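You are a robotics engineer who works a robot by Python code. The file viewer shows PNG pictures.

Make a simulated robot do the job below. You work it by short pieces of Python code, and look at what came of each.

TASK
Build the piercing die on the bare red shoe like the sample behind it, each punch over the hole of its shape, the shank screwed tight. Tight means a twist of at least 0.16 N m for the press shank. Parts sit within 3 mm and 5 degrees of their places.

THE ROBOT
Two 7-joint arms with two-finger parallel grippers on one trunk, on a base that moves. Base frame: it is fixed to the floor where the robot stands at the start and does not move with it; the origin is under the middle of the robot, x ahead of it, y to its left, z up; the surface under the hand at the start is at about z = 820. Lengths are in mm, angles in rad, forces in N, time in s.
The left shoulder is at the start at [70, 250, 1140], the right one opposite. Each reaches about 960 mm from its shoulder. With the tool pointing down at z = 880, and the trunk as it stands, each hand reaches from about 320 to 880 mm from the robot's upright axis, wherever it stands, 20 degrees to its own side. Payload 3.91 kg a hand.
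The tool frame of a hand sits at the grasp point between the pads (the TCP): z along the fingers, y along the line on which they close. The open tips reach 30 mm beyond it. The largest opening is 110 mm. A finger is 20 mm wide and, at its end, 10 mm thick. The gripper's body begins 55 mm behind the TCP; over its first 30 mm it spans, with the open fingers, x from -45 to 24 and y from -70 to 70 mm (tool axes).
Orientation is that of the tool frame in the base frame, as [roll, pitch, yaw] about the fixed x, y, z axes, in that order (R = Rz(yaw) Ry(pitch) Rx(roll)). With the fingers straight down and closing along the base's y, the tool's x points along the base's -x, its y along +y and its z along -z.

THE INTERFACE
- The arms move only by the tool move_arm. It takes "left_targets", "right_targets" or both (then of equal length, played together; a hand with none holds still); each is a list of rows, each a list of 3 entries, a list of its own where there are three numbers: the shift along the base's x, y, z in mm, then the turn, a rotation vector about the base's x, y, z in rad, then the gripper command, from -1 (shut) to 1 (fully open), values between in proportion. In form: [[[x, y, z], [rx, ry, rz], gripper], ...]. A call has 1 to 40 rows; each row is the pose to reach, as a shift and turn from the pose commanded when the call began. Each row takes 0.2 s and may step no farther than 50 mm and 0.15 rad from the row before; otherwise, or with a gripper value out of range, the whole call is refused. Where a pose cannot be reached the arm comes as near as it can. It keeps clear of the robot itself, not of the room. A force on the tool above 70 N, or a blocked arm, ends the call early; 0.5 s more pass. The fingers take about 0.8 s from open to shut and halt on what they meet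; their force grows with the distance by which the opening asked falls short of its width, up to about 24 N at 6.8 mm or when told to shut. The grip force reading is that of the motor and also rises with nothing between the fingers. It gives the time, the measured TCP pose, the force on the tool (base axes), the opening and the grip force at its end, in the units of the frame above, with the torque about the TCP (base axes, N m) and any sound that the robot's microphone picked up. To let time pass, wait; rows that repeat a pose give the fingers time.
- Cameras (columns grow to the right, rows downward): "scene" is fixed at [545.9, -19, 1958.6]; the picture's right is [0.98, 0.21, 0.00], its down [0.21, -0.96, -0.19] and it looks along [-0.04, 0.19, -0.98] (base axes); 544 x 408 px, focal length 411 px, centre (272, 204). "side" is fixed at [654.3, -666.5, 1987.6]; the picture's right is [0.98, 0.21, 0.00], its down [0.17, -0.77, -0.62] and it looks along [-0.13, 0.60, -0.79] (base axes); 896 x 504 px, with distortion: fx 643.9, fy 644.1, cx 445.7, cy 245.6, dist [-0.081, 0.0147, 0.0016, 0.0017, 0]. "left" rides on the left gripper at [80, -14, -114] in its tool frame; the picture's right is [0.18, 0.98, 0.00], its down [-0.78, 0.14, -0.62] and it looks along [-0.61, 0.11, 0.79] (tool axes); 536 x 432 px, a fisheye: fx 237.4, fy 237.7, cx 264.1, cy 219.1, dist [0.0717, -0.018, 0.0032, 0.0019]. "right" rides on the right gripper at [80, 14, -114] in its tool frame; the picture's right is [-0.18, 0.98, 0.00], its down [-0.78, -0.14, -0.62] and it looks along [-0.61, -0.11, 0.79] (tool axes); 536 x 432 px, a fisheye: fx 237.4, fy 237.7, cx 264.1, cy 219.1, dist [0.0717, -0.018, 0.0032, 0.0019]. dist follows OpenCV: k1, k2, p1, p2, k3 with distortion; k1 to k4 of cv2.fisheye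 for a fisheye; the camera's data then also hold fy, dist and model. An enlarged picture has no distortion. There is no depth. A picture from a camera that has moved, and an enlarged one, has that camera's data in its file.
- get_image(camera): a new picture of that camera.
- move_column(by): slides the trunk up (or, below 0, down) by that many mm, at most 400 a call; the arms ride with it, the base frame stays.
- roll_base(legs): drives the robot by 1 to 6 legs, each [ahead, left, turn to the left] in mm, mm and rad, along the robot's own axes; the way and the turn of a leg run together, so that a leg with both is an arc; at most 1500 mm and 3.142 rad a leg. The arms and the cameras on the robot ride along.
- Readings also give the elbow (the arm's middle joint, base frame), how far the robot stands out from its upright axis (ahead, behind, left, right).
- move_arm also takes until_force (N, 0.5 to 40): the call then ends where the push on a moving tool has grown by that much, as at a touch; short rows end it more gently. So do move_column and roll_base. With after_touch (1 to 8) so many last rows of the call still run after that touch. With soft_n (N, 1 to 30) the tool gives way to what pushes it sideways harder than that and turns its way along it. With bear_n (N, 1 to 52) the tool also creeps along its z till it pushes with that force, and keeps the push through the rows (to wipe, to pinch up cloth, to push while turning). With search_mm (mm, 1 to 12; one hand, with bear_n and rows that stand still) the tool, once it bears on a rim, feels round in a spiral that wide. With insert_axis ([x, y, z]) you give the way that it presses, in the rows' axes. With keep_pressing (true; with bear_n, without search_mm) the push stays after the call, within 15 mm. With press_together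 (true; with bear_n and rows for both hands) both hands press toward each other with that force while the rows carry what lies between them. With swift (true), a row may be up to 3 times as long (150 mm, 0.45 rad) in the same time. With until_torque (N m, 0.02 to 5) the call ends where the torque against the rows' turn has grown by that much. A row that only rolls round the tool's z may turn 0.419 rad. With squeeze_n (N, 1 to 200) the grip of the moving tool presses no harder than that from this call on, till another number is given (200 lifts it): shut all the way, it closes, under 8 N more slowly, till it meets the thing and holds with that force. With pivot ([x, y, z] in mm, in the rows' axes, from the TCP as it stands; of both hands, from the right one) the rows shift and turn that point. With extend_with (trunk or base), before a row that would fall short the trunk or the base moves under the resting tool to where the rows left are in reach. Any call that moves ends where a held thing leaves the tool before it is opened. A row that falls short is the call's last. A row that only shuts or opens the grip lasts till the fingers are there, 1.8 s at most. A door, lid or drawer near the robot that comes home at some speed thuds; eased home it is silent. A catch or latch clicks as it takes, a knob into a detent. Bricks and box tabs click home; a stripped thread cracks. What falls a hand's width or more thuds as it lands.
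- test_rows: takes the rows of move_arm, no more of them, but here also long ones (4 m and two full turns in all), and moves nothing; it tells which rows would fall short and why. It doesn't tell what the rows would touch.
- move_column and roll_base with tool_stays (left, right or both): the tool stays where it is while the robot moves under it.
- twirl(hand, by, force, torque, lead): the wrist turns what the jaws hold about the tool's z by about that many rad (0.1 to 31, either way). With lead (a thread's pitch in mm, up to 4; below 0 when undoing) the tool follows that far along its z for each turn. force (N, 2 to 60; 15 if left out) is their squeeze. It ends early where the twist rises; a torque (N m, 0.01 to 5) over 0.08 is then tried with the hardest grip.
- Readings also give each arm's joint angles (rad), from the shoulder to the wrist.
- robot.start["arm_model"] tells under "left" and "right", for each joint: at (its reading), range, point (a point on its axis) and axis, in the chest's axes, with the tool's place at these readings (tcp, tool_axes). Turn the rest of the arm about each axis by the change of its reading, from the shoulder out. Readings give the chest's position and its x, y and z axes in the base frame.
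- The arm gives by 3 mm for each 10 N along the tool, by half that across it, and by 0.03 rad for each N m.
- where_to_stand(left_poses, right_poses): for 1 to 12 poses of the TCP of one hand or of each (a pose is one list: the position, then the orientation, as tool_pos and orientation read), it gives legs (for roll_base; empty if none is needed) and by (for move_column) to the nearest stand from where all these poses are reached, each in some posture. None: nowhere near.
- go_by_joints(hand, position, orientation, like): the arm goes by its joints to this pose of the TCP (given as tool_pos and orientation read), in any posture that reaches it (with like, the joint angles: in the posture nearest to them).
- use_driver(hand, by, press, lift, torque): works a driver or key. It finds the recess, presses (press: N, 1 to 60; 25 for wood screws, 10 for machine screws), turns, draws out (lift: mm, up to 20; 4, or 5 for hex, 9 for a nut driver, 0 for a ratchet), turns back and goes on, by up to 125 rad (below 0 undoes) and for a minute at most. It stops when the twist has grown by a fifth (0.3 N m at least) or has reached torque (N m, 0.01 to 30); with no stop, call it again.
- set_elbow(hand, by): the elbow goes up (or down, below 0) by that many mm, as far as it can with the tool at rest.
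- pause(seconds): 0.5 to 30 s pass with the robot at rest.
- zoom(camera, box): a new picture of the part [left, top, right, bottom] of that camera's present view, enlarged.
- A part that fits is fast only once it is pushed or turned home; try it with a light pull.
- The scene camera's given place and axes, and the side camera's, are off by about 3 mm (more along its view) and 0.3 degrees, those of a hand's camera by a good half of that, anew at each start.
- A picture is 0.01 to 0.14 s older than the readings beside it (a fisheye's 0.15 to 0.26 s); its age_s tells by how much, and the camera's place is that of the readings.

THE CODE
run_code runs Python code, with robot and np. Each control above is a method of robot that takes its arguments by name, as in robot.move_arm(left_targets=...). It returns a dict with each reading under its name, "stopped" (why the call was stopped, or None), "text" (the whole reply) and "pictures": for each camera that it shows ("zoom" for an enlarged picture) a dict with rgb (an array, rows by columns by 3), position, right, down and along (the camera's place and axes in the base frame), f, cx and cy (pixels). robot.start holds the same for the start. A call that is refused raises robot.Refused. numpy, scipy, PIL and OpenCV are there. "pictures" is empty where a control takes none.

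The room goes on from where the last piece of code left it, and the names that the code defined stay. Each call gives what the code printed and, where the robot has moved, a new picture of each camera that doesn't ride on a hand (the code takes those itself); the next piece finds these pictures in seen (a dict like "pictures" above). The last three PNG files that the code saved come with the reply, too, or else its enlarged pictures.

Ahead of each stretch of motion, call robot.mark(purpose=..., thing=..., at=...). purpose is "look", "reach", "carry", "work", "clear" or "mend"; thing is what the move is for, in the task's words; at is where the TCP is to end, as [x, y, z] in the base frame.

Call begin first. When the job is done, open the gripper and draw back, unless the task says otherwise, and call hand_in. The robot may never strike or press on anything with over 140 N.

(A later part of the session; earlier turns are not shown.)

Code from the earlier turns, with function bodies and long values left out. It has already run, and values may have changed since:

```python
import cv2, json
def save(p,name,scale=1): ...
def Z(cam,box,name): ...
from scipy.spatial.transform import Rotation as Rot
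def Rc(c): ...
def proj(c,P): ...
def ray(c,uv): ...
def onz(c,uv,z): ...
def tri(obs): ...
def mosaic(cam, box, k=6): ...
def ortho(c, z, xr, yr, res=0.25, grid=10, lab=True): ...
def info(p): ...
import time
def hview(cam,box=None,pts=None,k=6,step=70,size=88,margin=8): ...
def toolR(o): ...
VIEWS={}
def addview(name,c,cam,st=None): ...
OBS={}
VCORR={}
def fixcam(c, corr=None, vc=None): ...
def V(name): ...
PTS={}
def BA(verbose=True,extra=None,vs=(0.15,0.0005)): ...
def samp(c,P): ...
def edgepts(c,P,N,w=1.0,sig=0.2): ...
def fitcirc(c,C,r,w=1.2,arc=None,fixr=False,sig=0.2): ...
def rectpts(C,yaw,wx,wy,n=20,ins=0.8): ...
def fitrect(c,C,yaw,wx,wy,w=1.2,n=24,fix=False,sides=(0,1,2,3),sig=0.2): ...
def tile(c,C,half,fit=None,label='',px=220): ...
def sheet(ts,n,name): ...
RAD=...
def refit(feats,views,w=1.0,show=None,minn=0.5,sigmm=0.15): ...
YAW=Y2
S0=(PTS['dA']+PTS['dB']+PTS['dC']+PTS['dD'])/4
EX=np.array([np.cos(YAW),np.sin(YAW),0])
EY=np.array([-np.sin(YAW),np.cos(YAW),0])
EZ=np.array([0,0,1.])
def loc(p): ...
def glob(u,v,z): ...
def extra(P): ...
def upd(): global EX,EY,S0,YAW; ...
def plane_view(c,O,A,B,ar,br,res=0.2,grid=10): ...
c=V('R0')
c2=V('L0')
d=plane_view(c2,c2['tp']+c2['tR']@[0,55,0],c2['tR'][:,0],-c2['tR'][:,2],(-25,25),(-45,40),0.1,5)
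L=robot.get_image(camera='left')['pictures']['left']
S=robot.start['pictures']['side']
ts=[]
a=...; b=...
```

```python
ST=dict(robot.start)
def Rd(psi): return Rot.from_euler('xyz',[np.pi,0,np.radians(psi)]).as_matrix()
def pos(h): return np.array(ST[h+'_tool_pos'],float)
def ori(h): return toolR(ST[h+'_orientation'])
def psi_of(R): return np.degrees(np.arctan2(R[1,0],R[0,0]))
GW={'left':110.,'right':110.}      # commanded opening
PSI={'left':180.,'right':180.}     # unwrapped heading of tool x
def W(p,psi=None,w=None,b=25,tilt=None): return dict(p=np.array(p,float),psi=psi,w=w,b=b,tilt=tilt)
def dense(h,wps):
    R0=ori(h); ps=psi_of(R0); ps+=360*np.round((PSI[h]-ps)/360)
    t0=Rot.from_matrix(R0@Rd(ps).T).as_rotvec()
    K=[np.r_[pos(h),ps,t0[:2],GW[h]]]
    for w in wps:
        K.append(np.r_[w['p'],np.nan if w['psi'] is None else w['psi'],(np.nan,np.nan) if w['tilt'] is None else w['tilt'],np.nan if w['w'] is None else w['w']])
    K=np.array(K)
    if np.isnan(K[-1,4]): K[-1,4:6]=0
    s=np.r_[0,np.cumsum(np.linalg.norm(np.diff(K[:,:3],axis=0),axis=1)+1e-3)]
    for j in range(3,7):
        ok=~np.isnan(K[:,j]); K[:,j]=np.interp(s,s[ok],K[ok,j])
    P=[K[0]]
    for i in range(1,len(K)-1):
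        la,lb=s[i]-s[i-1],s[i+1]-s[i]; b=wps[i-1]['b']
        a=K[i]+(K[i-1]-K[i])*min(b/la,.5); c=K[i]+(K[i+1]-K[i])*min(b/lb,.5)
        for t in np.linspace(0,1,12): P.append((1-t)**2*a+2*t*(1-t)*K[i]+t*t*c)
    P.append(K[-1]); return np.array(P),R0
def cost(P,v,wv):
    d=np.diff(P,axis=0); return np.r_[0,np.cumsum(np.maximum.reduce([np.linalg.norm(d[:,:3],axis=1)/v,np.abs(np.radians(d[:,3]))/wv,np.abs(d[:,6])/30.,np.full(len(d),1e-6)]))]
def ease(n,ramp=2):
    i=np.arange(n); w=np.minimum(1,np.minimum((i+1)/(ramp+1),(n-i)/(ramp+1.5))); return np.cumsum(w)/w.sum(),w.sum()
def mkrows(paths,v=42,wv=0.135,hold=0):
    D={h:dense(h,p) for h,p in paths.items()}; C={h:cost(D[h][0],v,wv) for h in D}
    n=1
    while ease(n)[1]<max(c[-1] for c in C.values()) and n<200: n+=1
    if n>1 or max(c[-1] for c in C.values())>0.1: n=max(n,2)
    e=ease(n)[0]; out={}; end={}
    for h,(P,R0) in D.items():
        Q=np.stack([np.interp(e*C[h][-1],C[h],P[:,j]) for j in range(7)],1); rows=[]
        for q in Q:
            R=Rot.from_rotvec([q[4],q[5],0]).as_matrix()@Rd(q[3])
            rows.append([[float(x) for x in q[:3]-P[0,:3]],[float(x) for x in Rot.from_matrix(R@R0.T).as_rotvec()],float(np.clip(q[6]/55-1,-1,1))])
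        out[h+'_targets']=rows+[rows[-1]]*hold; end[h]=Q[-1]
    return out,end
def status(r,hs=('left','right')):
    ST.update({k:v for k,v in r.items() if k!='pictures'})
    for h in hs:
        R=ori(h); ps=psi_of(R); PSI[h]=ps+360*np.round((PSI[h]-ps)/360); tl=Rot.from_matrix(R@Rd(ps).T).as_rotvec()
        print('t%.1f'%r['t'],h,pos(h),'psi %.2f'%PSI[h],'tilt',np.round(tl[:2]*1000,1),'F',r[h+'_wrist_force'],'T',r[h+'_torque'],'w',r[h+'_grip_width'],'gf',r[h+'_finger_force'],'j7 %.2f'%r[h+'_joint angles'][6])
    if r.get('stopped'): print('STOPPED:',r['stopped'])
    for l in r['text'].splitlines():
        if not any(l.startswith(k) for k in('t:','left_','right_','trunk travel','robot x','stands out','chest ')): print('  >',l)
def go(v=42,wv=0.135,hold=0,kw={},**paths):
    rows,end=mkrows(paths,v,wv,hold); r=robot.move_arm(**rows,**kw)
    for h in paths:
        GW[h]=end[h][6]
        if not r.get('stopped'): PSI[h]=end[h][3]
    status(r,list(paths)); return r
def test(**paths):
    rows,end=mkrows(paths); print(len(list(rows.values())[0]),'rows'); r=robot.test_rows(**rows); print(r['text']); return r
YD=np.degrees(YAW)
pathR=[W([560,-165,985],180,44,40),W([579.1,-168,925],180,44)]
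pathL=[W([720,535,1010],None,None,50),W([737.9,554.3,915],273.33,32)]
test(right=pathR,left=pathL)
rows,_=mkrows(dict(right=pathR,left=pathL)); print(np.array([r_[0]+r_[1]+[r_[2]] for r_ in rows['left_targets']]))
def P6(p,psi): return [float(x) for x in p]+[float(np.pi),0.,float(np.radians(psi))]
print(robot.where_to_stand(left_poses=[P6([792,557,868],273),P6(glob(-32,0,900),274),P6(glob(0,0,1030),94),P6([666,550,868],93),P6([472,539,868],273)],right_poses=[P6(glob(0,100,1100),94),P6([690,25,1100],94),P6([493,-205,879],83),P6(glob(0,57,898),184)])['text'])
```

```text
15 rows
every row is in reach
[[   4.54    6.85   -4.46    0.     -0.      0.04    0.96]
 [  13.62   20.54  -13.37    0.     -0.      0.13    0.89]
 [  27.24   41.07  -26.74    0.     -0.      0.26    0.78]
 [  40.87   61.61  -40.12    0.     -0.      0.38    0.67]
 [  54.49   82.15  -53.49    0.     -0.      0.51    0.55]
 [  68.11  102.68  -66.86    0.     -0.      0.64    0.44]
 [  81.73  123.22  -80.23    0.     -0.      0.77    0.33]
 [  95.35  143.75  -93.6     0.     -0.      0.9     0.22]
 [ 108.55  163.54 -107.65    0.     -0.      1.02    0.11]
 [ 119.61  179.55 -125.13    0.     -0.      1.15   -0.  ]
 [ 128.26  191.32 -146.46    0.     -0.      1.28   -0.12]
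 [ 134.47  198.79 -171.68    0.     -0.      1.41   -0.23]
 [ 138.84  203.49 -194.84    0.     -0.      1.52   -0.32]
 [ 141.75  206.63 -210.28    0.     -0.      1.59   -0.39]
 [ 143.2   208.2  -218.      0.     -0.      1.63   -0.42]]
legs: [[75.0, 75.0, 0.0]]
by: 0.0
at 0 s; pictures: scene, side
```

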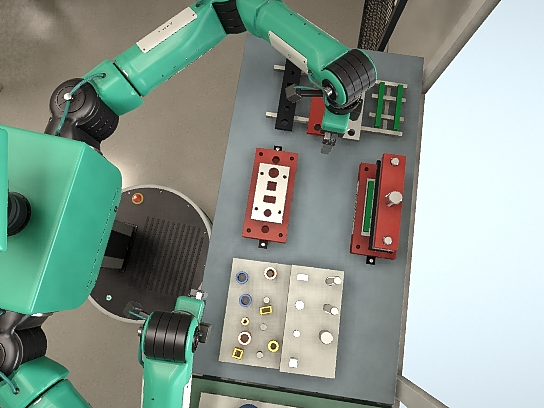

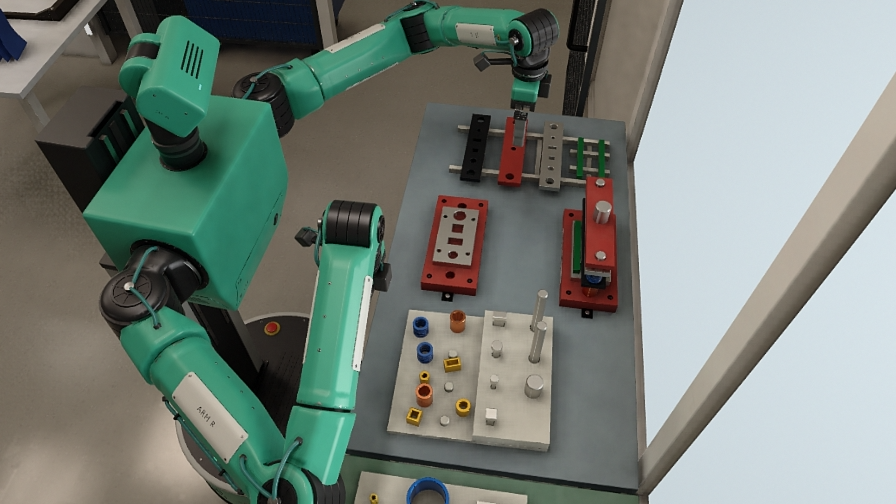

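```python
def wts(h,p,psi):
    r=robot.where_to_stand(**{h+'_poses':[P6(p,psi)]}); print(h,np.round(p),psi,r['text'].replace('\n',' ')[:90])
for p,psi in [([792,557,868],273),([792,557,930],273),(glob(-32,0,900),274),(glob(0,0,1030),94),(glob(0,0,1030),274),([666,550,868],93),([472,539,868],273)]: wts('left',p,psi)
for p,psi in [(glob(0,100,1030),94),(glob(0,100,1060),94),(glob(0,100,1030),184),(glob(0,100,890),94),([690,25,1040],94),([493,-205,879],83),(glob(0,57,898),184),(glob(0,57,1050),94),(glob(0,0,1050),94)]: wts('right',p,psi)
```

```text
left [792 557 868] 273 legs: [[75.0, 75.0, 0.0], [0.0, 0.0, -0.524]] by: 0.0
left [792 557 930] 273 legs: [[75.0, 75.0, 0.0], [0.0, 0.0, -0.524]] by: 0.0
left [453. 222. 900.] 274 legs: [] by: 0.0
left [ 485.  224. 1030.] 94 legs: [] by: 0.0
left [ 485.  224. 1030.] 274 legs: [] by: 0.0
left [666 550 868] 93 legs: [[75.0, 0.0, 0.0]] by: 0.0
left [472 539 868] 273 legs: [] by: 0.0
right [ 478.  324. 1030.] 94 legs: [[75.0, 75.0, 0.0]] by: 0.0
right [ 478.  324. 1060.] 94 legs: [[75.0, 75.0, 0.0]] by: 0.0
right [ 478.  324. 1030.] 184 legs: [[75.0, 75.0, 0.0]] by: 0.0
right [478. 324. 890.] 94 legs: [[75.0, 75.0, 0.0]] by: 0.0
right [ 690   25 1040] 94 legs: [[75.0, 0.0, 0.0]] by: 0.0
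right [ 493 -205  879] 83 legs: [] by: 0.0
right [481. 281. 898.] 184 legs: [[0.0, 75.0, 0.0]] by: 0.0
right [ 481.  281. 1050.] 94 legs: [[75.0, 75.0, 0.0]] by: 0.0
right [ 485.  224. 1050.] 94 legs: [[75.0, 0.0, 0.0]] by: 0.0
at 0 s; pictures: scene, side
```

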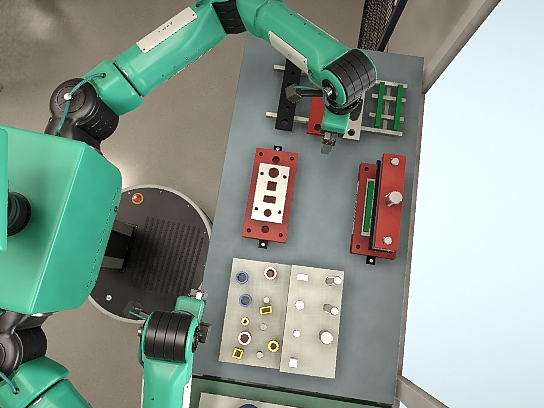

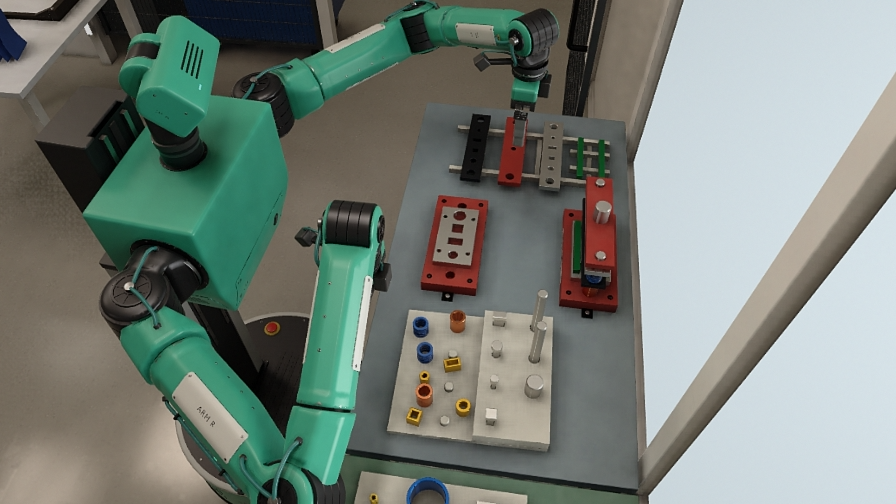

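```python
C=robot.start['pictures']['scene']; C['cam']='scene'
R=robot.get_image(camera='right')['pictures']['right']; R['cam']='right'
print('estop',tri([(fixcam(C),(138,198)),(fixcam(S),(272,327))]))
for z in(250,300,350): print('base front',z,onz(fixcam(C),(213,250),z),onz(fixcam(R),(285,46),z))
for uv in[(247,35),(230,135),(213,240),(191,370)]: print('table edge',onz(fixcam(C),uv,821))
for uv in[(420,52),(240,80),(103,134)]: print('feet',onz(fixcam(R),uv,0),onz(fixcam(R),uv,30))
def tst(h,lst,off):
    R0=ori(h); p0=pos(h); rows=[]; last=PSI[h]
    for p,psi in lst:
        rows.append([[float(x) for x in np.array(p,float)-[off[0],off[1],0]-p0],[float(x) for x in Rot.from_matrix(Rd(psi)@R0.T).as_rotvec()],0.])
    print(h,off,robot.test_rows(**{h+'_targets':rows})['text'])
for off in[(0,0),(50,50),(60,90)]:
    tst('right',[([579,-168,879],180),(glob(0,57,930),184),(glob(0,57,898),184),([493,-205,879],83),([690,25,1040],94),(glob(0,100,1040),94),(glob(0,100,890),94),(glob(0,0,1060),94),([634,-191,920],95)],off)
    tst('left',[([792,557,930],273),([792,557,868],273),(glob(-32,0,900),274),([472,539,868],273),(glob(0,0,1030),360),(glob(0,0,1030),454),([666,550,868],453)],off)
Z('right',[150,0,460,140],'a.png')
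```

```text
estop (array([-85.01, 211.76, 279.29]), array([1.14, 1.14]))
base front 250 [271.41  70.13 250.  ] [294.13 -33.89 250.  ]
base front 300 [279.36  67.49 300.  ] [295.61 -38.17 300.  ]
base front 350 [287.3   64.85 350.  ] [297.09 -42.45 350.  ]
table edge [303.86 705.5  821.  ]
table edge [329.15 377.35 821.  ]
table edge [355.42  66.99 821.  ]
table edge [ 382.07 -277.26  821.  ]
feet [346.48 678.62   0.  ] [345.89 658.99  30.  ]
feet [ 408.06 -248.49    0.  ] [ 405.95 -245.23   30.  ]
feet [  470.88 -1094.33     0.  ] [  467.22 -1070.17    30.  ]
right (0, 0) right hand would fall short: row 6, 7 (row 6: the arm would meet the other arm; short by 60.0 mm and 0.0 rad; another posture of the arm reaches the last pose; with extend_with the robot looks for a place from which the rows are in reach)
left (0, 0) left hand would fall short: row 1, 2, 6, 7 (row 1: joint 4 at its end (1 is at the shoulder); short by 16.0 mm and 0.07 rad; another posture of the arm reaches the last pose; with extend_with the robot looks for a place from which the rows are in reach)
right (50, 50) every row is in reach
left (50, 50) left hand would fall short: row 6, 7 (row 6: joint 6, 7 at its end (1 is at the shoulder); short by 1.0 mm and 0.192 rad; another posture of the arm reaches the last pose; with extend_with the robot looks for a place from which the rows are in reach)
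right (60, 90) every row is in reach
left (60, 90) left hand would fall short: row 6, 7 (row 6: joint 6, 7 at its end (1 is at the shoulder); short by 0.0 mm and 0.087 rad; another posture of the arm reaches the last pose; with extend_with the robot looks for a place from which the rows are in reach)
at 0 s; pictures: scene, side, a.png
```

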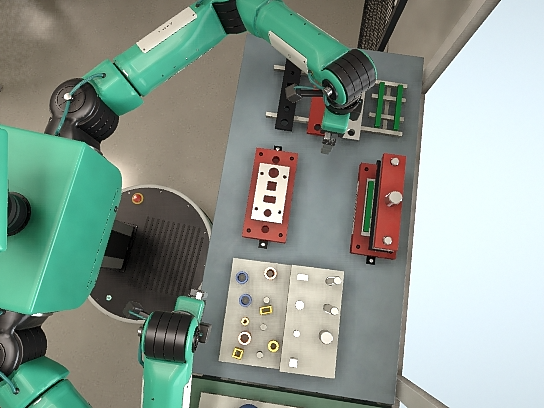

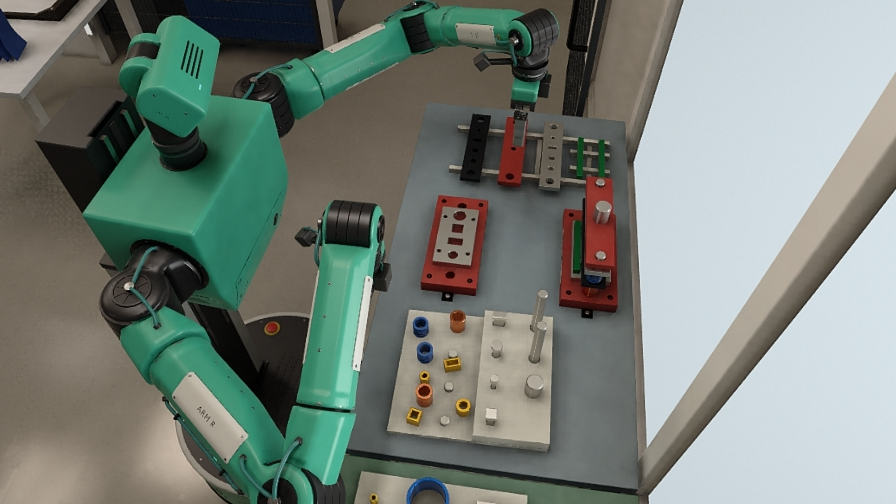

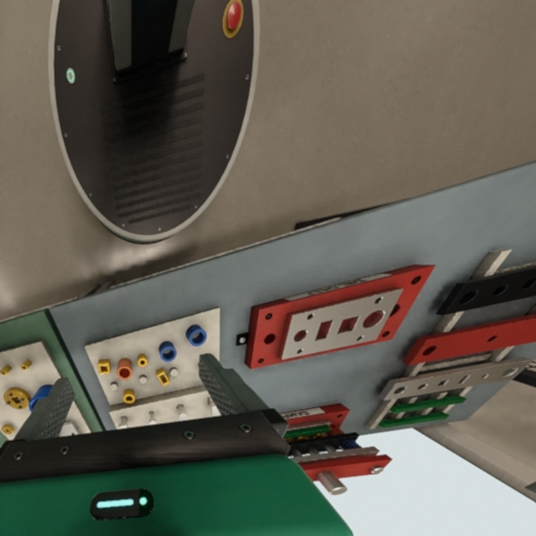

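```python
off=(55,70)
tst('left',[([792,557,930],273),([792,557,868],273),(glob(-32,0,900),274),([500,400,1030],360),([472,539,868],453),([480,480,1030],363),(glob(0,0,1030),274),([600,450,1030],360),([666,550,868],453)],off)
tst('right',[([579,-168,879],180),(glob(0,57,930),184),(glob(0,57,898),184),([493,-205,879],83),([690,25,1040],94),(glob(0,100,1050),94),(glob(0,100,890),94),(glob(0,0,1060),94),([634,-191,920],95)],off)
```

```text
left (55, 70) left hand would fall short: row 5, 6, 7, 9 (row 5: joint 7 at its end (1 is at the shoulder); short by 46.0 mm and 0.995 rad; another posture of the arm reaches the last pose; with extend_with the robot looks for a place from which the rows are in reach)
right (55, 70) every row is in reach
at 0 s; pictures: scene, side
```

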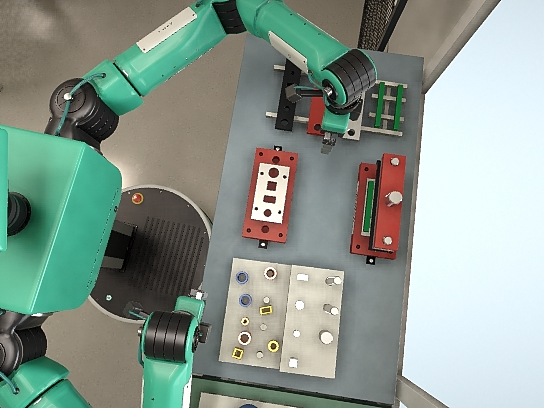

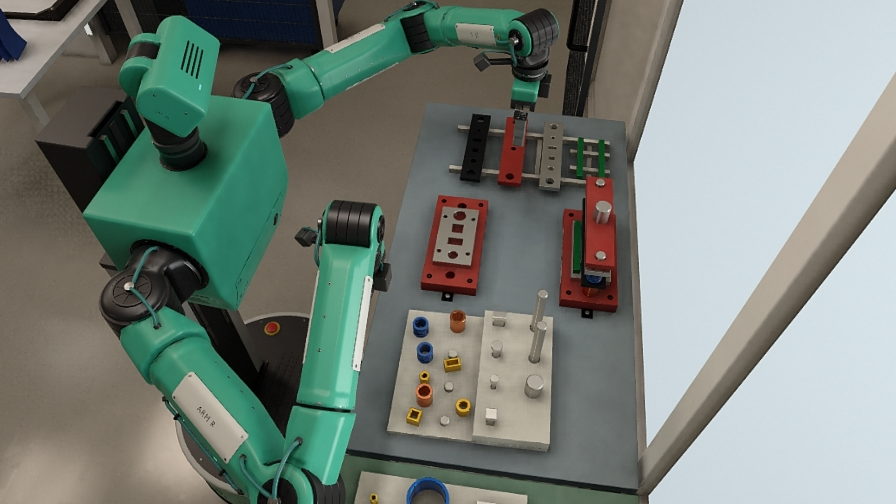

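```python
def tst(h,lst,off=(0,0)):
    p0=pos(h); rows=[]
    for p,psi in lst:
        rows.append([[float(x) for x in np.array(p,float)-[off[0],off[1],0]-p0],[0,0,float(np.radians(psi-PSI[h]))],0.])
    print(h,off,robot.test_rows(**{h+'_targets':rows})['text'])
tst('left',[([792,557,930],273),([792,557,868],273),(glob(-32,0,900),274),([480,350,950],320),([475,450,950],380),([472,539,930],430),([472,539,868],453),([480,480,1030],400),([480,400,1030],340),(glob(0,0,1030),274),([600,450,1030],350),([666,550,930],420),([666,550,868],453)],off)
tst('left',[([472,539,930],130),([472,539,868],93),([480,480,1030],150),([480,400,1030],210),(glob(0,0,1030),274),([600,450,1030],200),([666,550,930],130),([666,550,868],93)],off)
tst('left',[([472,539,930],250),([472,539,868],273),([480,480,1030],210),([480,400,1030],150),(glob(0,0,1030),94),(glob(0,0,920),94)],off)
```

```text
left (55, 70) every row is in reach
left (55, 70) left hand would fall short: row 1, 2, 3, 7, 8 (row 1: joint 7 at its end (1 is at the shoulder); short by 111.0 mm and 0.332 rad; another posture of the arm reaches the last pose; with extend_with the robot looks for a place from which the rows are in reach)
left (55, 70) left hand would fall short: row 5, 6 (row 5: joint 6, 7 at its end (1 is at the shoulder); short by 32.0 mm and 0.192 rad; another posture of the arm reaches the last pose; with extend_with the robot looks for a place from which the rows are in reach)
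at 0 s; pictures: scene, side
```

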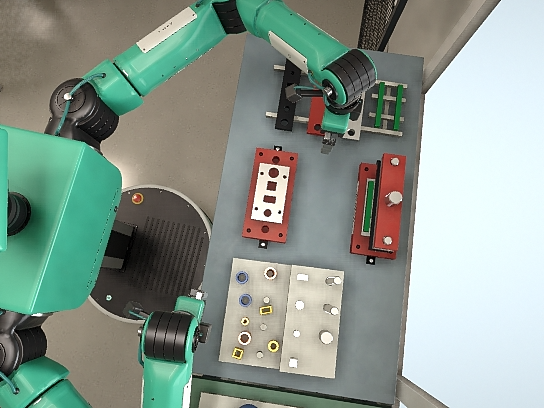

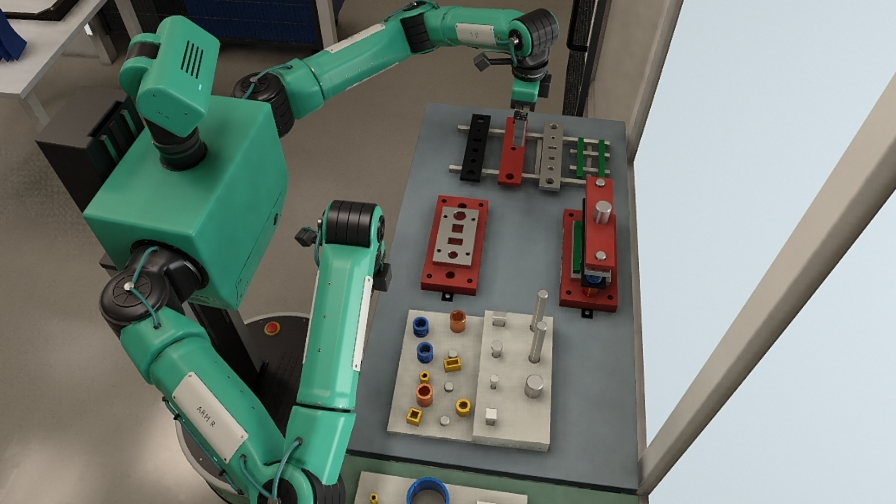

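```python
robot.mark(purpose='reach',thing='stand before the bare red shoe',at=[458,-60,1100])
r=robot.roll_base(legs=[[55,70,0]]); status(r); print(r['robot x, y, heading'],r['chest position'],r['chest axes'])
pathR=[W([565,-160,985],180,44,40),W([579.1,-168,925],180,44)]
pathL=[W([728,540,1010],None,None,50),W([737.9,554.3,915],273.33,32)]
test(right=pathR,left=pathL);
```

```text
t1.5 left [ 649.   415.9 1130.6] psi 180.09 tilt [-3.6  3. ] F [-0.4, 0.1, 0.1] T [-0.04, 0.02, 0.01] w 109.8 gf 0.0 j7 -2.41
t1.5 right [ 457.3  -58.8 1099.3] psi 180.09 tilt [-1.6  1. ] F [1.2, 0.6, 0.0] T [-0.01, -0.02, -0.02] w 109.8 gf 0.1 j7 -1.49
[54.5, 68.0, 0.0] [58.4, 70.5, 1139.4] [[1.0, 0.0012, -0.0048], [-0.0012, 1.0, -0.0018], [0.0048, 0.0018, 1.0]]
15 rows
every row is in reach
at 1 s; pictures: scene, side
```

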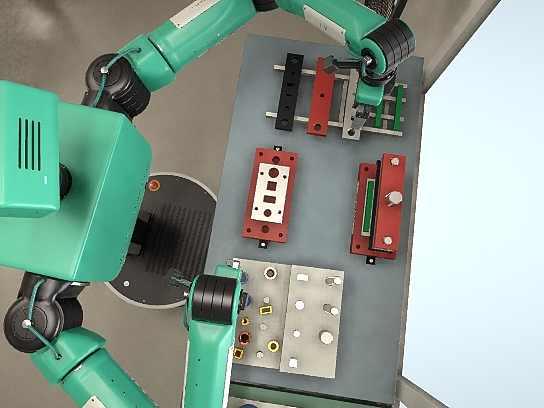

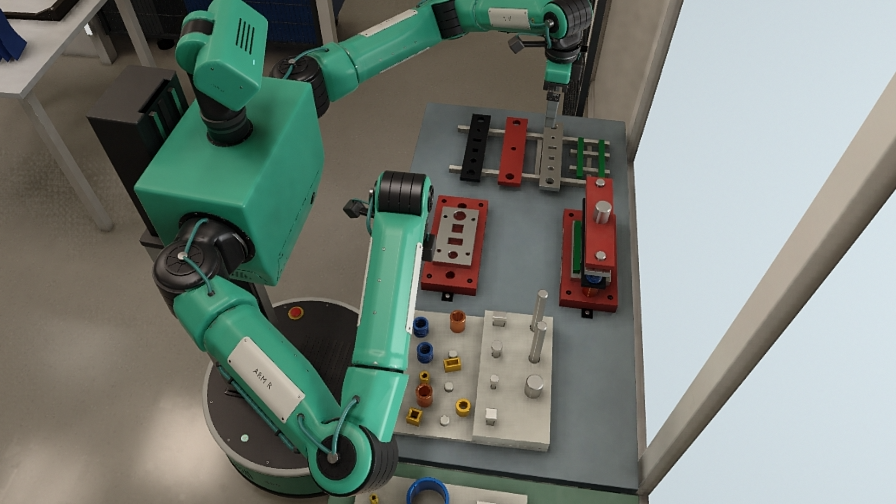

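```python
def grab(h,name):
    raw=dict(robot.get_image(camera=h)['pictures'][h]); addview(name,raw,h,ST); raw['tiles']=[]; return raw
def vz(name,pts,margin=4,minsize=30):
    # enlarged picture that holds these points; kept as a tile of the view
    v=VIEWS[name]; uv=proj(V(name),np.array(pts,float).reshape(-1,3)); c=(uv.min(0)+uv.max(0))/2; s=max(minsize,(uv.max(0)-uv.min(0)).max()+2*margin)
    x0=np.clip(c[0]-s/2,0,536-s); y0=np.clip(c[1]-s/2,0,432-s)
    t=dict(robot.zoom(camera=v['cam'],box=[float(x0),float(y0),float(x0+s),float(y0+s)])['pictures']['zoom'])
    t.update(cam=v['cam'],tp=v['tp'],tR=v['tR'],view=name); v['tiles'].append(t); return t
def T(t): return fixcam(t,vc=VCORR.get(t['view']))
def boxpts(C,r,ry=None,dz=0): ry=ry or r; return [np.array(C)+[a*r,b*ry,c] for a in(-1,1) for b in(-1,1) for c in {0,dz}]
def tile_for(name,pts,minf=1100,new=True):
    best=None
    for t in VIEWS[name].get('tiles',[]):
        uv=proj(T(t),np.array(pts)); 
        if uv.min()>0 and uv.max()<535 and t['f']>=minf*0.6 and (best is None or t['f']>best['f']): best=t
    if best is None and new: best=vz(name,pts)
    return best
def findcirc(c,C,r,search=3.):
    res=.15; h=r+search+1.5; im=ortho(c,C[2],(C[0]-h,C[0]+h),(C[1]-h,C[1]+h),res,0).astype(np.float32); im=cv2.GaussianBlur(np.sqrt(im+4),(0,0),1.5)
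    gx=cv2.Sobel(im,cv2.CV_32F,1,0); gy=cv2.Sobel(im,cv2.CV_32F,0,1); n=int(search/res); a=np.linspace(0,2*np.pi,90,endpoint=False)
    sc=np.zeros((2*n+1,2*n+1),np.float32); m=h/res
    for t in a:
        u=int(round(m+r/res*np.cos(t))); v=int(round(m+r/res*np.sin(t)))
        sc+=np.sqrt(np.linalg.norm(gx[v-n:v+n+1,u-n:u+n+1]*np.cos(t)+gy[v-n:v+n+1,u-n:u+n+1]*np.sin(t),axis=2))
    j,i=np.unravel_index(sc.argmax(),sc.shape); return np.array(C)+[(i-n)*res,-(j-n)*res,0]
def observe(name,feats,search=3.,minn=0.55,sigmm=0.1,quiet=False):
    ts=[]; line=''
    for f in feats:
        P=PTS[f]; t=tile_for(name,boxpts(P,RAD[f]+search*.7+1)); c=T(t)
        C=findcirc(c,P,RAD[f],search); ft=fitcirc(c,C,RAD[f],0.6)
        ts.append(tile(c,P,RAD[f]+5,ft,f,180))
        if ft is None: line+=f+' none; '; continue
        line+='%s D%.2f n%.2f (%.1f,%.1f); '%(f,2*ft['r'],ft['n'],*(ft['C']-P)[:2])
        if ft['n']>minn and abs(ft['r']-RAD[f])<0.05*RAD[f]+.1:
            cv=V(name); OBS[name,f]=(proj(cv,ft['C']),max(0.12,sigmm*cv['f']/np.linalg.norm(ft['C']-cv['position'])))
        else: line=line[:-2]+' REJ; '
    if not quiet: print(name,line)
    return ts
RAD.update(sA=5.85,sB=5.85,sC=5.85,sD=5.85,mA=5.85,mC=5.85,sp1=15.9,sp2=15.9,bu1=15.55,bu2=15.55,dieB=13.45,dieS=9.5,puB=10.5,puS=7.5,hB=15.25,hS=11.25,PN=11.25,PS=11.25)
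PTS.update(hB=glob(0,57,S0[2]),hS=glob(0,-57,S0[2]),PN=glob(0,100,851),PS=glob(0,-100,851))
for v in('SC0','L0'):
    for f in('hB','hS','PN'):
        ft=fitcirc(V(v),PTS[f],RAD[f],.6); OBS[v,f]=(proj(V(v),ft['C']),0.7)
t=time.time()
grab('right','R1'); grab('left','L1')
ts=observe('R1',['sA','sB','sD','dB','dC','sp1','sp2','bu2','dieB','dieS'],4)
ts+=observe('L1',['sB','sD','dD','rM','mC','kS','tS'],4)
print(time.time()-t); sheet(ts,9,'a.png'); save(np.hstack([VIEWS['R1']['rgb'],VIEWS['L1']['rgb']]),'b.png',1.5)
```

```text
R1 sA D11.76 n1.00 (1.1,3.9); sB D11.79 n0.96 (0.7,3.8); sD D11.91 n0.90 (0.5,2.6); dB D10.43 n0.70 (0.7,3.4); dC D10.61 n0.73 (0.9,3.0); sp1 D31.83 n0.86 (1.2,4.3); sp2 D31.72 n0.99 (1.2,4.5); bu2 D31.16 n0.76 (1.1,4.4); dieB D26.78 n0.91 (0.8,4.6); dieS D19.15 n0.64 (1.3,4.2); 
L1 sB D11.87 n0.93 (3.2,5.5); sD D11.65 n1.00 (3.6,3.8); dD D10.61 n1.00 (3.6,4.4); rM D12.34 n1.00 (3.5,1.9); mC D11.65 n1.00 (1.6,3.5); kS D21.72 n0.66 (4.0,3.8); tS D21.77 n0.69 (2.7,2.6); 
37.08567833900452
at 1 s; pictures: a.png, b.png
```

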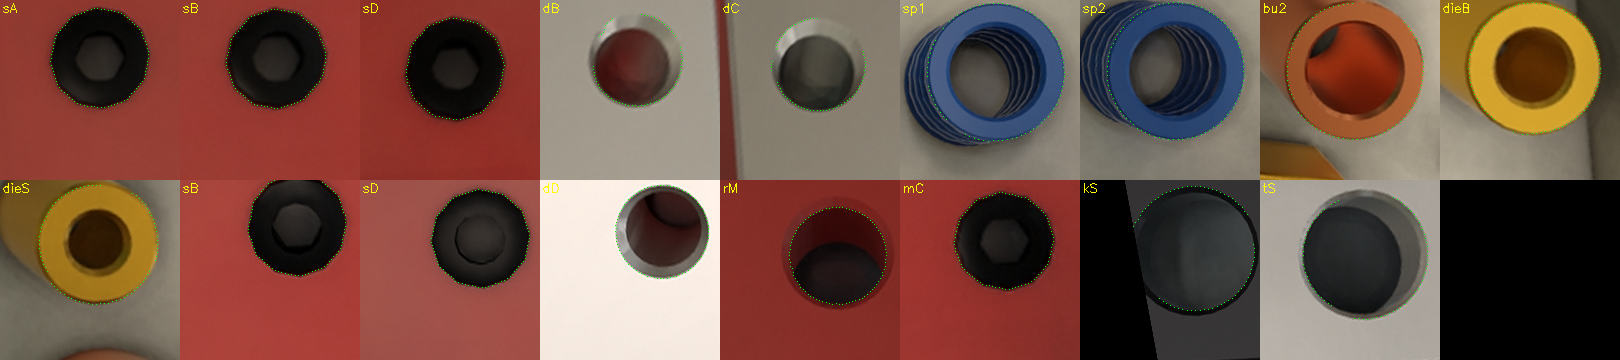

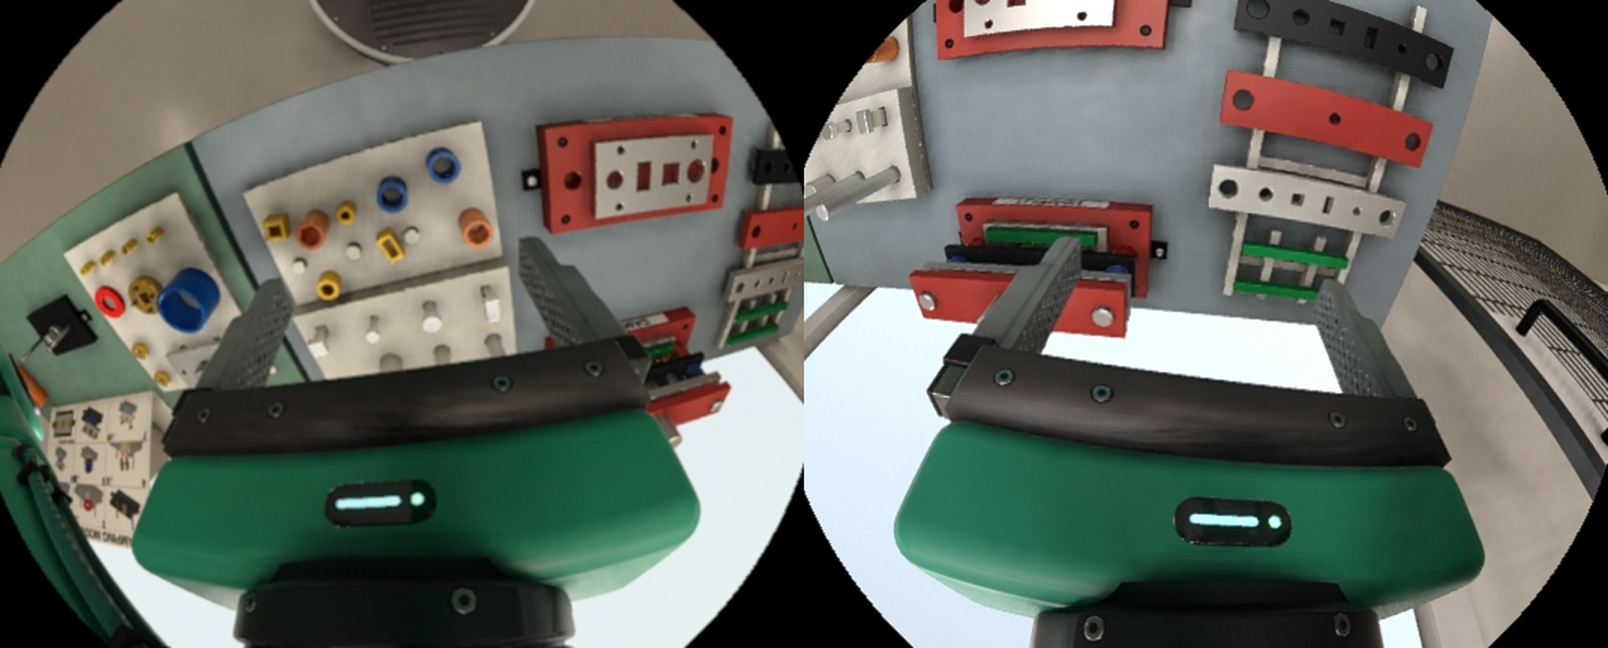

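```python
print(VIEWS['R1']['age_s'],VIEWS['R1']['position'],VIEWS['L1']['position'])
r=robot.pause(seconds=0.5); status(r); print(r['robot x, y, heading'],r['chest position'],r['chest axes'])
grab('right','R2'); grab('left','L2')
print(VIEWS['R2']['age_s'],VIEWS['R2']['position'],VIEWS['L2']['position'])
ts=observe('R2',['sA','sD','sp2','dieB'],5)
ts+=observe('L2',['sB','sD','rM','mC'],6)
```

```text
0.168 [ 378.1  -43.9 1213.3] [ 570.5  403.2 1245.2]
t2.0 left [ 648.8  415.1 1133.2] psi 180.09 tilt [-1.6  1. ] F [-0.5, 0.1, 0.7] T [0.02, 0.03, 0.01] w 109.8 gf 0.0 j7 -2.41
t2.0 right [ 456.4  -60.3 1101.9] psi 180.09 tilt [-1.6 -1. ] F [-0.4, -0.1, 0.8] T [-0.02, 0.0, -0.02] w 109.8 gf 0.0 j7 -1.49
[54.4, 67.8, 0.0] [58.6, 71.0, 1140.6] [[1.0, 0.0009, -0.004], [-0.0009, 1.0, -0.0008], [0.004, 0.0008, 1.0]]
0.178 [ 377.3  -48.1 1213.9] [ 568.5  402.6 1247. ]
R2 sA D11.80 n1.00 (1.3,0.0); sD D11.95 n0.92 (1.2,-0.3); sp2 D31.79 n0.97 (1.3,0.2); dieB D26.81 n0.97 (1.0,0.1); 
L2 sB D11.89 n0.94 (0.7,3.1); sD D11.71 n1.00 (1.4,2.4); rM D12.43 n1.00 (1.8,1.6); mC D11.73 n0.98 (0.7,1.7);
at 2 s; pictures: scene, side, 227_zoom.png, 228_zoom.png, 229_zoom.png
```

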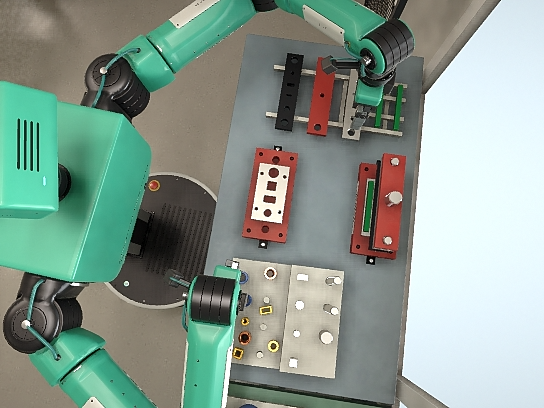

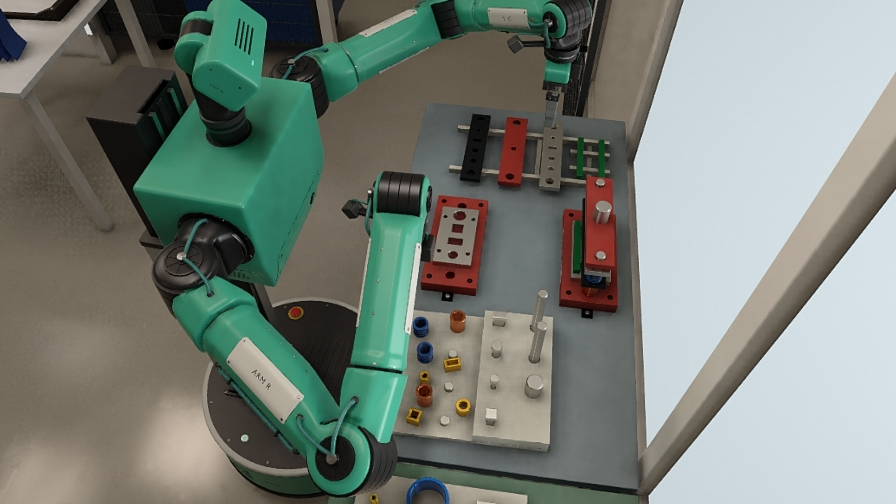

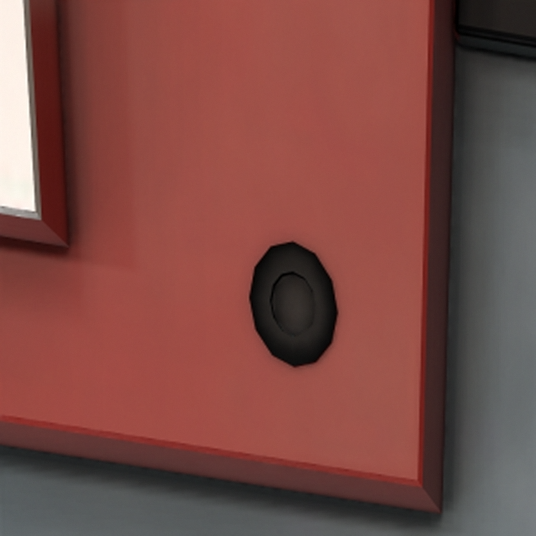

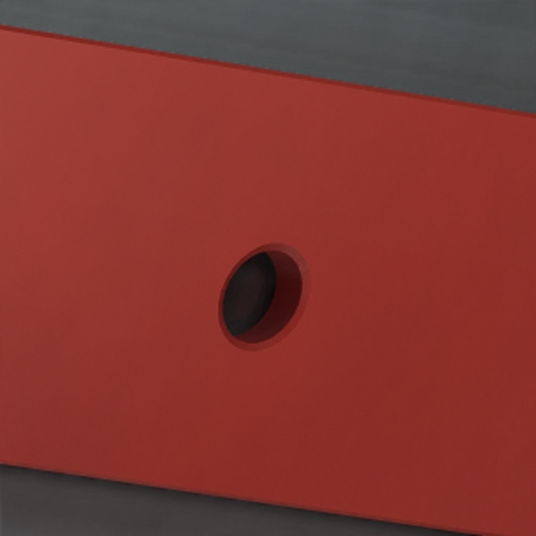

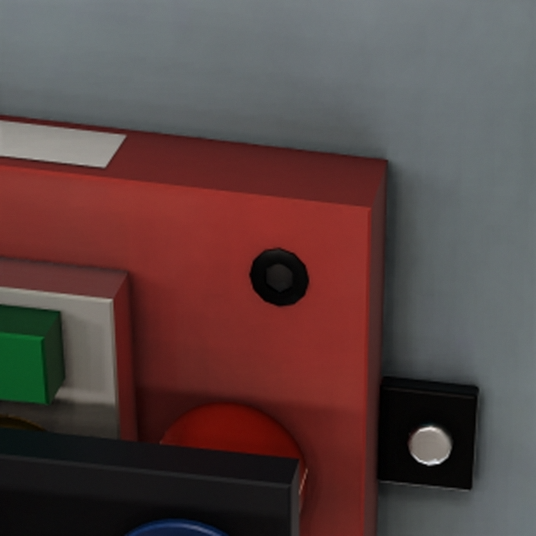

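```python
for a,b in(('R1','R2'),('L1','L2')):
    for (v,f) in list(OBS):
        if v==b and (a,f) in OBS: print(a,f,(OBS[b,f][0]-OBS[a,f][0]))
    print(VIEWS[a]['along'],VIEWS[b]['along'],Rot.from_matrix(Rc(VIEWS[b]).T@Rc(VIEWS[a])).as_rotvec()*1000)
for n in('R0','R1','R2','L0','L1','L2'):
    v=VIEWS[n]; print(n,v['tR'].T@(v['position']-v['tp']),np.round(v['tR'].T@v['along'],4).tolist(),np.round(v['tR'].T@v['right'],4).tolist())
for i in range(3):
    r=robot.get_image(camera='right'); print(r['pictures']['right']['position'],r['pictures']['right']['age_s'],{k:v for k,v in r.items() if k in('t','right_tool_pos','right_orientation')})
print(r['text'])
```

```text
R1 sA [-0.25 -0.01]
R1 sD [-0.15  0.01]
R1 sp2 [-0.3  -0.03]
R1 dieB [-0.24 -0.08]
[ 0.6  -0.11 -0.79] [ 0.6  -0.11 -0.79] [ 1.11 -2.22 -0.29]
L1 sB [-0.61 -0.28]
L1 sD [-0.76 -0.49]
L1 rM [-0.39 -0.5 ]
L1 mC [-0.64 -0.27]
[ 0.6   0.11 -0.79] [ 0.6   0.11 -0.79] [ 1.26 -1.66 -1.73]
R0 [  80.19   13.12 -113.97] [-0.6038, -0.1089, 0.7896] [-0.1766, 0.9842, 0.0007]
R1 [  79.29   14.84 -113.94] [-0.603, -0.1096, 0.7902] [-0.1778, 0.984, 0.0009]
R2 [  78.97   12.15 -112.1 ] [-0.6031, -0.1089, 0.7902] [-0.1781, 0.984, -0.0003]
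L0 [  80.42  -14.51 -115.13] [-0.6047, 0.1079, 0.7891] [0.1791, 0.9838, 0.0027]
L1 [  78.86  -12.99 -114.32] [-0.6051, 0.11, 0.7885] [0.1781, 0.984, -0.0004]
L2 [  80.43  -12.55 -113.7 ] [-0.6051, 0.1083, 0.7888] [0.1764, 0.9843, 0.0002]
[ 377.3  -48.1 1213.9] 0.178 {}
[ 377.3  -48.1 1213.9] 0.178 {}
[ 377.3  -48.1 1213.9] 0.178 {}
taken
at 2 s; pictures: none, as the robot has not moved
```

```python
def mount(h):
    s=1 if h=='right' else -1
    al=np.array([-0.6041,-0.1089*s,0.7894]); al/=np.linalg.norm(al); ri=np.array([-0.1777*s,0.9841,0]); ri-=al*(ri@al); ri/=np.linalg.norm(ri)
    return np.array([79.9,14.0*s,-114.]),np.array([ri,np.cross(al,ri),al])
def setpose(c,tp,tR):
    m,M=mount(c['cam']); A=M@tR.T
    c.update(tp=tp,tR=tR,position=tp+tR@m,right=A[0],down=A[1],along=A[2])
def fuse(c):
    m,M=mount(c['cam']); u,_,vt=np.linalg.svd(Rc(c).T@M); R2=u@vt
    tR=Rot.from_matrix([c['tR'],R2]).mean().as_matrix(); p2=np.asarray(c['position'])-tR@m
    setpose(c,(c['tp']+p2)/2,tR)
    for t in c.get('tiles',[]): setpose(t,c['tp'],c['tR'])
for k in list(OBS):
    if k[0] in('R1','L1'): del OBS[k]
for n in('R0','L0','R2','L2'): fuse(VIEWS[n]); VCORR.pop(n,None)
def grab(h,name):
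    raw=dict(robot.get_image(camera=h)['pictures'][h]); addview(name,raw,h,ST); raw['tiles']=[]; fuse(raw); return raw
def vz(name,pts,margin=4,minsize=30):
    v=VIEWS[name]; uv=proj(V(name),np.array(pts,float).reshape(-1,3)); c=(uv.min(0)+uv.max(0))/2; s=min(430,max(minsize,(uv.max(0)-uv.min(0)).max()+2*margin))
    x0=np.clip(c[0]-s/2,0,536-s); y0=np.clip(c[1]-s/2,0,432-s)
    t=dict(robot.zoom(camera=v['cam'],box=[float(x0),float(y0),float(x0+s),float(y0+s)])['pictures']['zoom'])
    t.update(cam=v['cam'],view=name); setpose(t,v['tp'],v['tR']); v['tiles'].append(t); return t
VS=(0.8,0.001)
r=BA(extra=extra,vs=VS); upd()
def tcpv(name):
    v=VIEWS[name]; vc=VCORR.get(name,np.zeros(6)); return v['tp']+vc[:3],Rot.from_rotvec(vc[3:]).as_matrix()@v['tR']
def desc(p,R):
    ps=psi_of(R); tl=Rot.from_matrix(R@Rd(ps).T).as_rotvec(); return '%s psi %.2f tilt %s'%(np.round(p,2),ps,np.round(tl[:2]*1000,1))
print(desc(*tcpv('R2'))); print(desc(*tcpv('L2')))
CMD={'right':[tcpv('R2')[0],Rd(180.05)],'left':[tcpv('L2')[0],Rd(180.05)]}
def pos(h): return CMD[h][0].copy()
def ori(h): return CMD[h][1].copy()
def mpos(h): return np.array(ST[h+'_tool_pos'],float)
def mori(h): return toolR(ST[h+'_orientation'])
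def status(r,hs=('left','right')):
    ST.update({k:v for k,v in r.items() if k!='pictures'})
    for h in hs:
        print('t%.1f'%r['t'],h,desc(mpos(h),mori(h)),'meas-cmd',np.round(mpos(h)-pos(h),1),'F',r[h+'_wrist_force'],'T',r[h+'_torque'],'w',r[h+'_grip_width'],'gf',r[h+'_finger_force'],'j67',r[h+'_joint angles'][5:])
    if r.get('stopped'): print('STOPPED:',r['stopped'])
    for l in r['text'].splitlines():
        if not any(l.startswith(k) for k in('t:','left_','right_','trunk travel','robot x','stands out','chest ')): print('  >',l)
def go(v=42,wv=0.135,hold=0,kw={},**paths):
    rows,end=mkrows(paths,v,wv,hold); r=robot.move_arm(**rows,**kw)
    for h in paths:
        q=end[h]; GW[h]=q[6]; PSI[h]=q[3]
        CMD[h]=[q[:3].copy(),Rot.from_rotvec([q[4],q[5],0]).as_matrix()@Rd(q[3])]
        if r.get('stopped'): CMD[h][0][2]=r[h+'_tool_pos'][2]
    status(r,list(paths)); return r
print(PTS['dieB'])
pathR=[W([565,-160,985],180,44,40),W([PTS['dieB'][0],PTS['dieB'][1],915],180,44)]
pathL=[W([728,540,1010],None,None,50),W([738.2,554.3,910],273.33,32)]
robot.mark(purpose='reach',thing='big round die (right hand) and first green rail (left hand)',at=[579,-168,915])
r=go(right=pathR,left=pathL,hold=1)
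grab('right','R3'); grab('left','L3'); save(np.hstack([VIEWS['R3']['rgb'],VIEWS['L3']['rgb']]),'b.png',1.5)
```

```text
scene [-2.03 -0.46 -5.44] [-0.22  0.06  0.17]
side [-0.07  0.38 -1.66] [0.04 0.07 0.02]
left [-0.35 -0.22  3.68] [ 0.09 -0.06  0.11]
right [ 0.56  0.11 -0.8 ] [ 0.05  0.08 -0.12]
L0 rms mm 0.34 worst mpN 1.24 [ 0.71  0.12 -0.55] [ 0.04 -0.59 -0.18]
L2 rms mm 0.06 worst sB 0.09 [-0.37 -0.26 -0.01] [-0.02  0.17  0.76]
R0 rms mm 0.37 worst mpN 0.75 [0.32 0.46 0.46] [-0.29 -0.31 -0.28]
R2 rms mm 0.07 worst sD 0.10 [-0.33 -0.15 -0.26] [ 0.2   0.1  -0.37]
SC0 rms mm 0.24 worst mpN 0.69  
SI0 rms mm 0.24 worst mpN 0.70  
S0 [485.67 224.41 866.81] 3.8926234011913023
[ 456.5   -61.38 1100.66] psi -179.94 tilt [-1.2 -0.3]
[ 648.19  415.55 1133.06] psi -179.90 tilt [-1.5  0.7]
[ 579.37 -167.43  856.36]
t6.6 right [ 578.7 -168.   913.7] psi -179.91 tilt [-0.6  4. ] meas-cmd [-0.7 -0.6 -1.3] F [0.3, -0.6, -0.8] T [-0.01, -0.02, -0.02] w 44.2 gf 0.0 j67 [1.58, -2.068]
t6.6 left [737.2 555.4 908.5] psi -86.40 tilt [-5.8 -3. ] meas-cmd [-1.   1.1 -1.5] F [0.8, 0.2, 0.1] T [-0.02, -0.01, 0.01] w 32.3 gf 0.1 j67 [1.543, -1.243]
  > left joints allow a turn about the tool's z of: [1.745, -4.189]
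  > right joints allow a turn about the tool's z of: [5.061, -0.873]
at 7 s; pictures: scene, side, b.png
```

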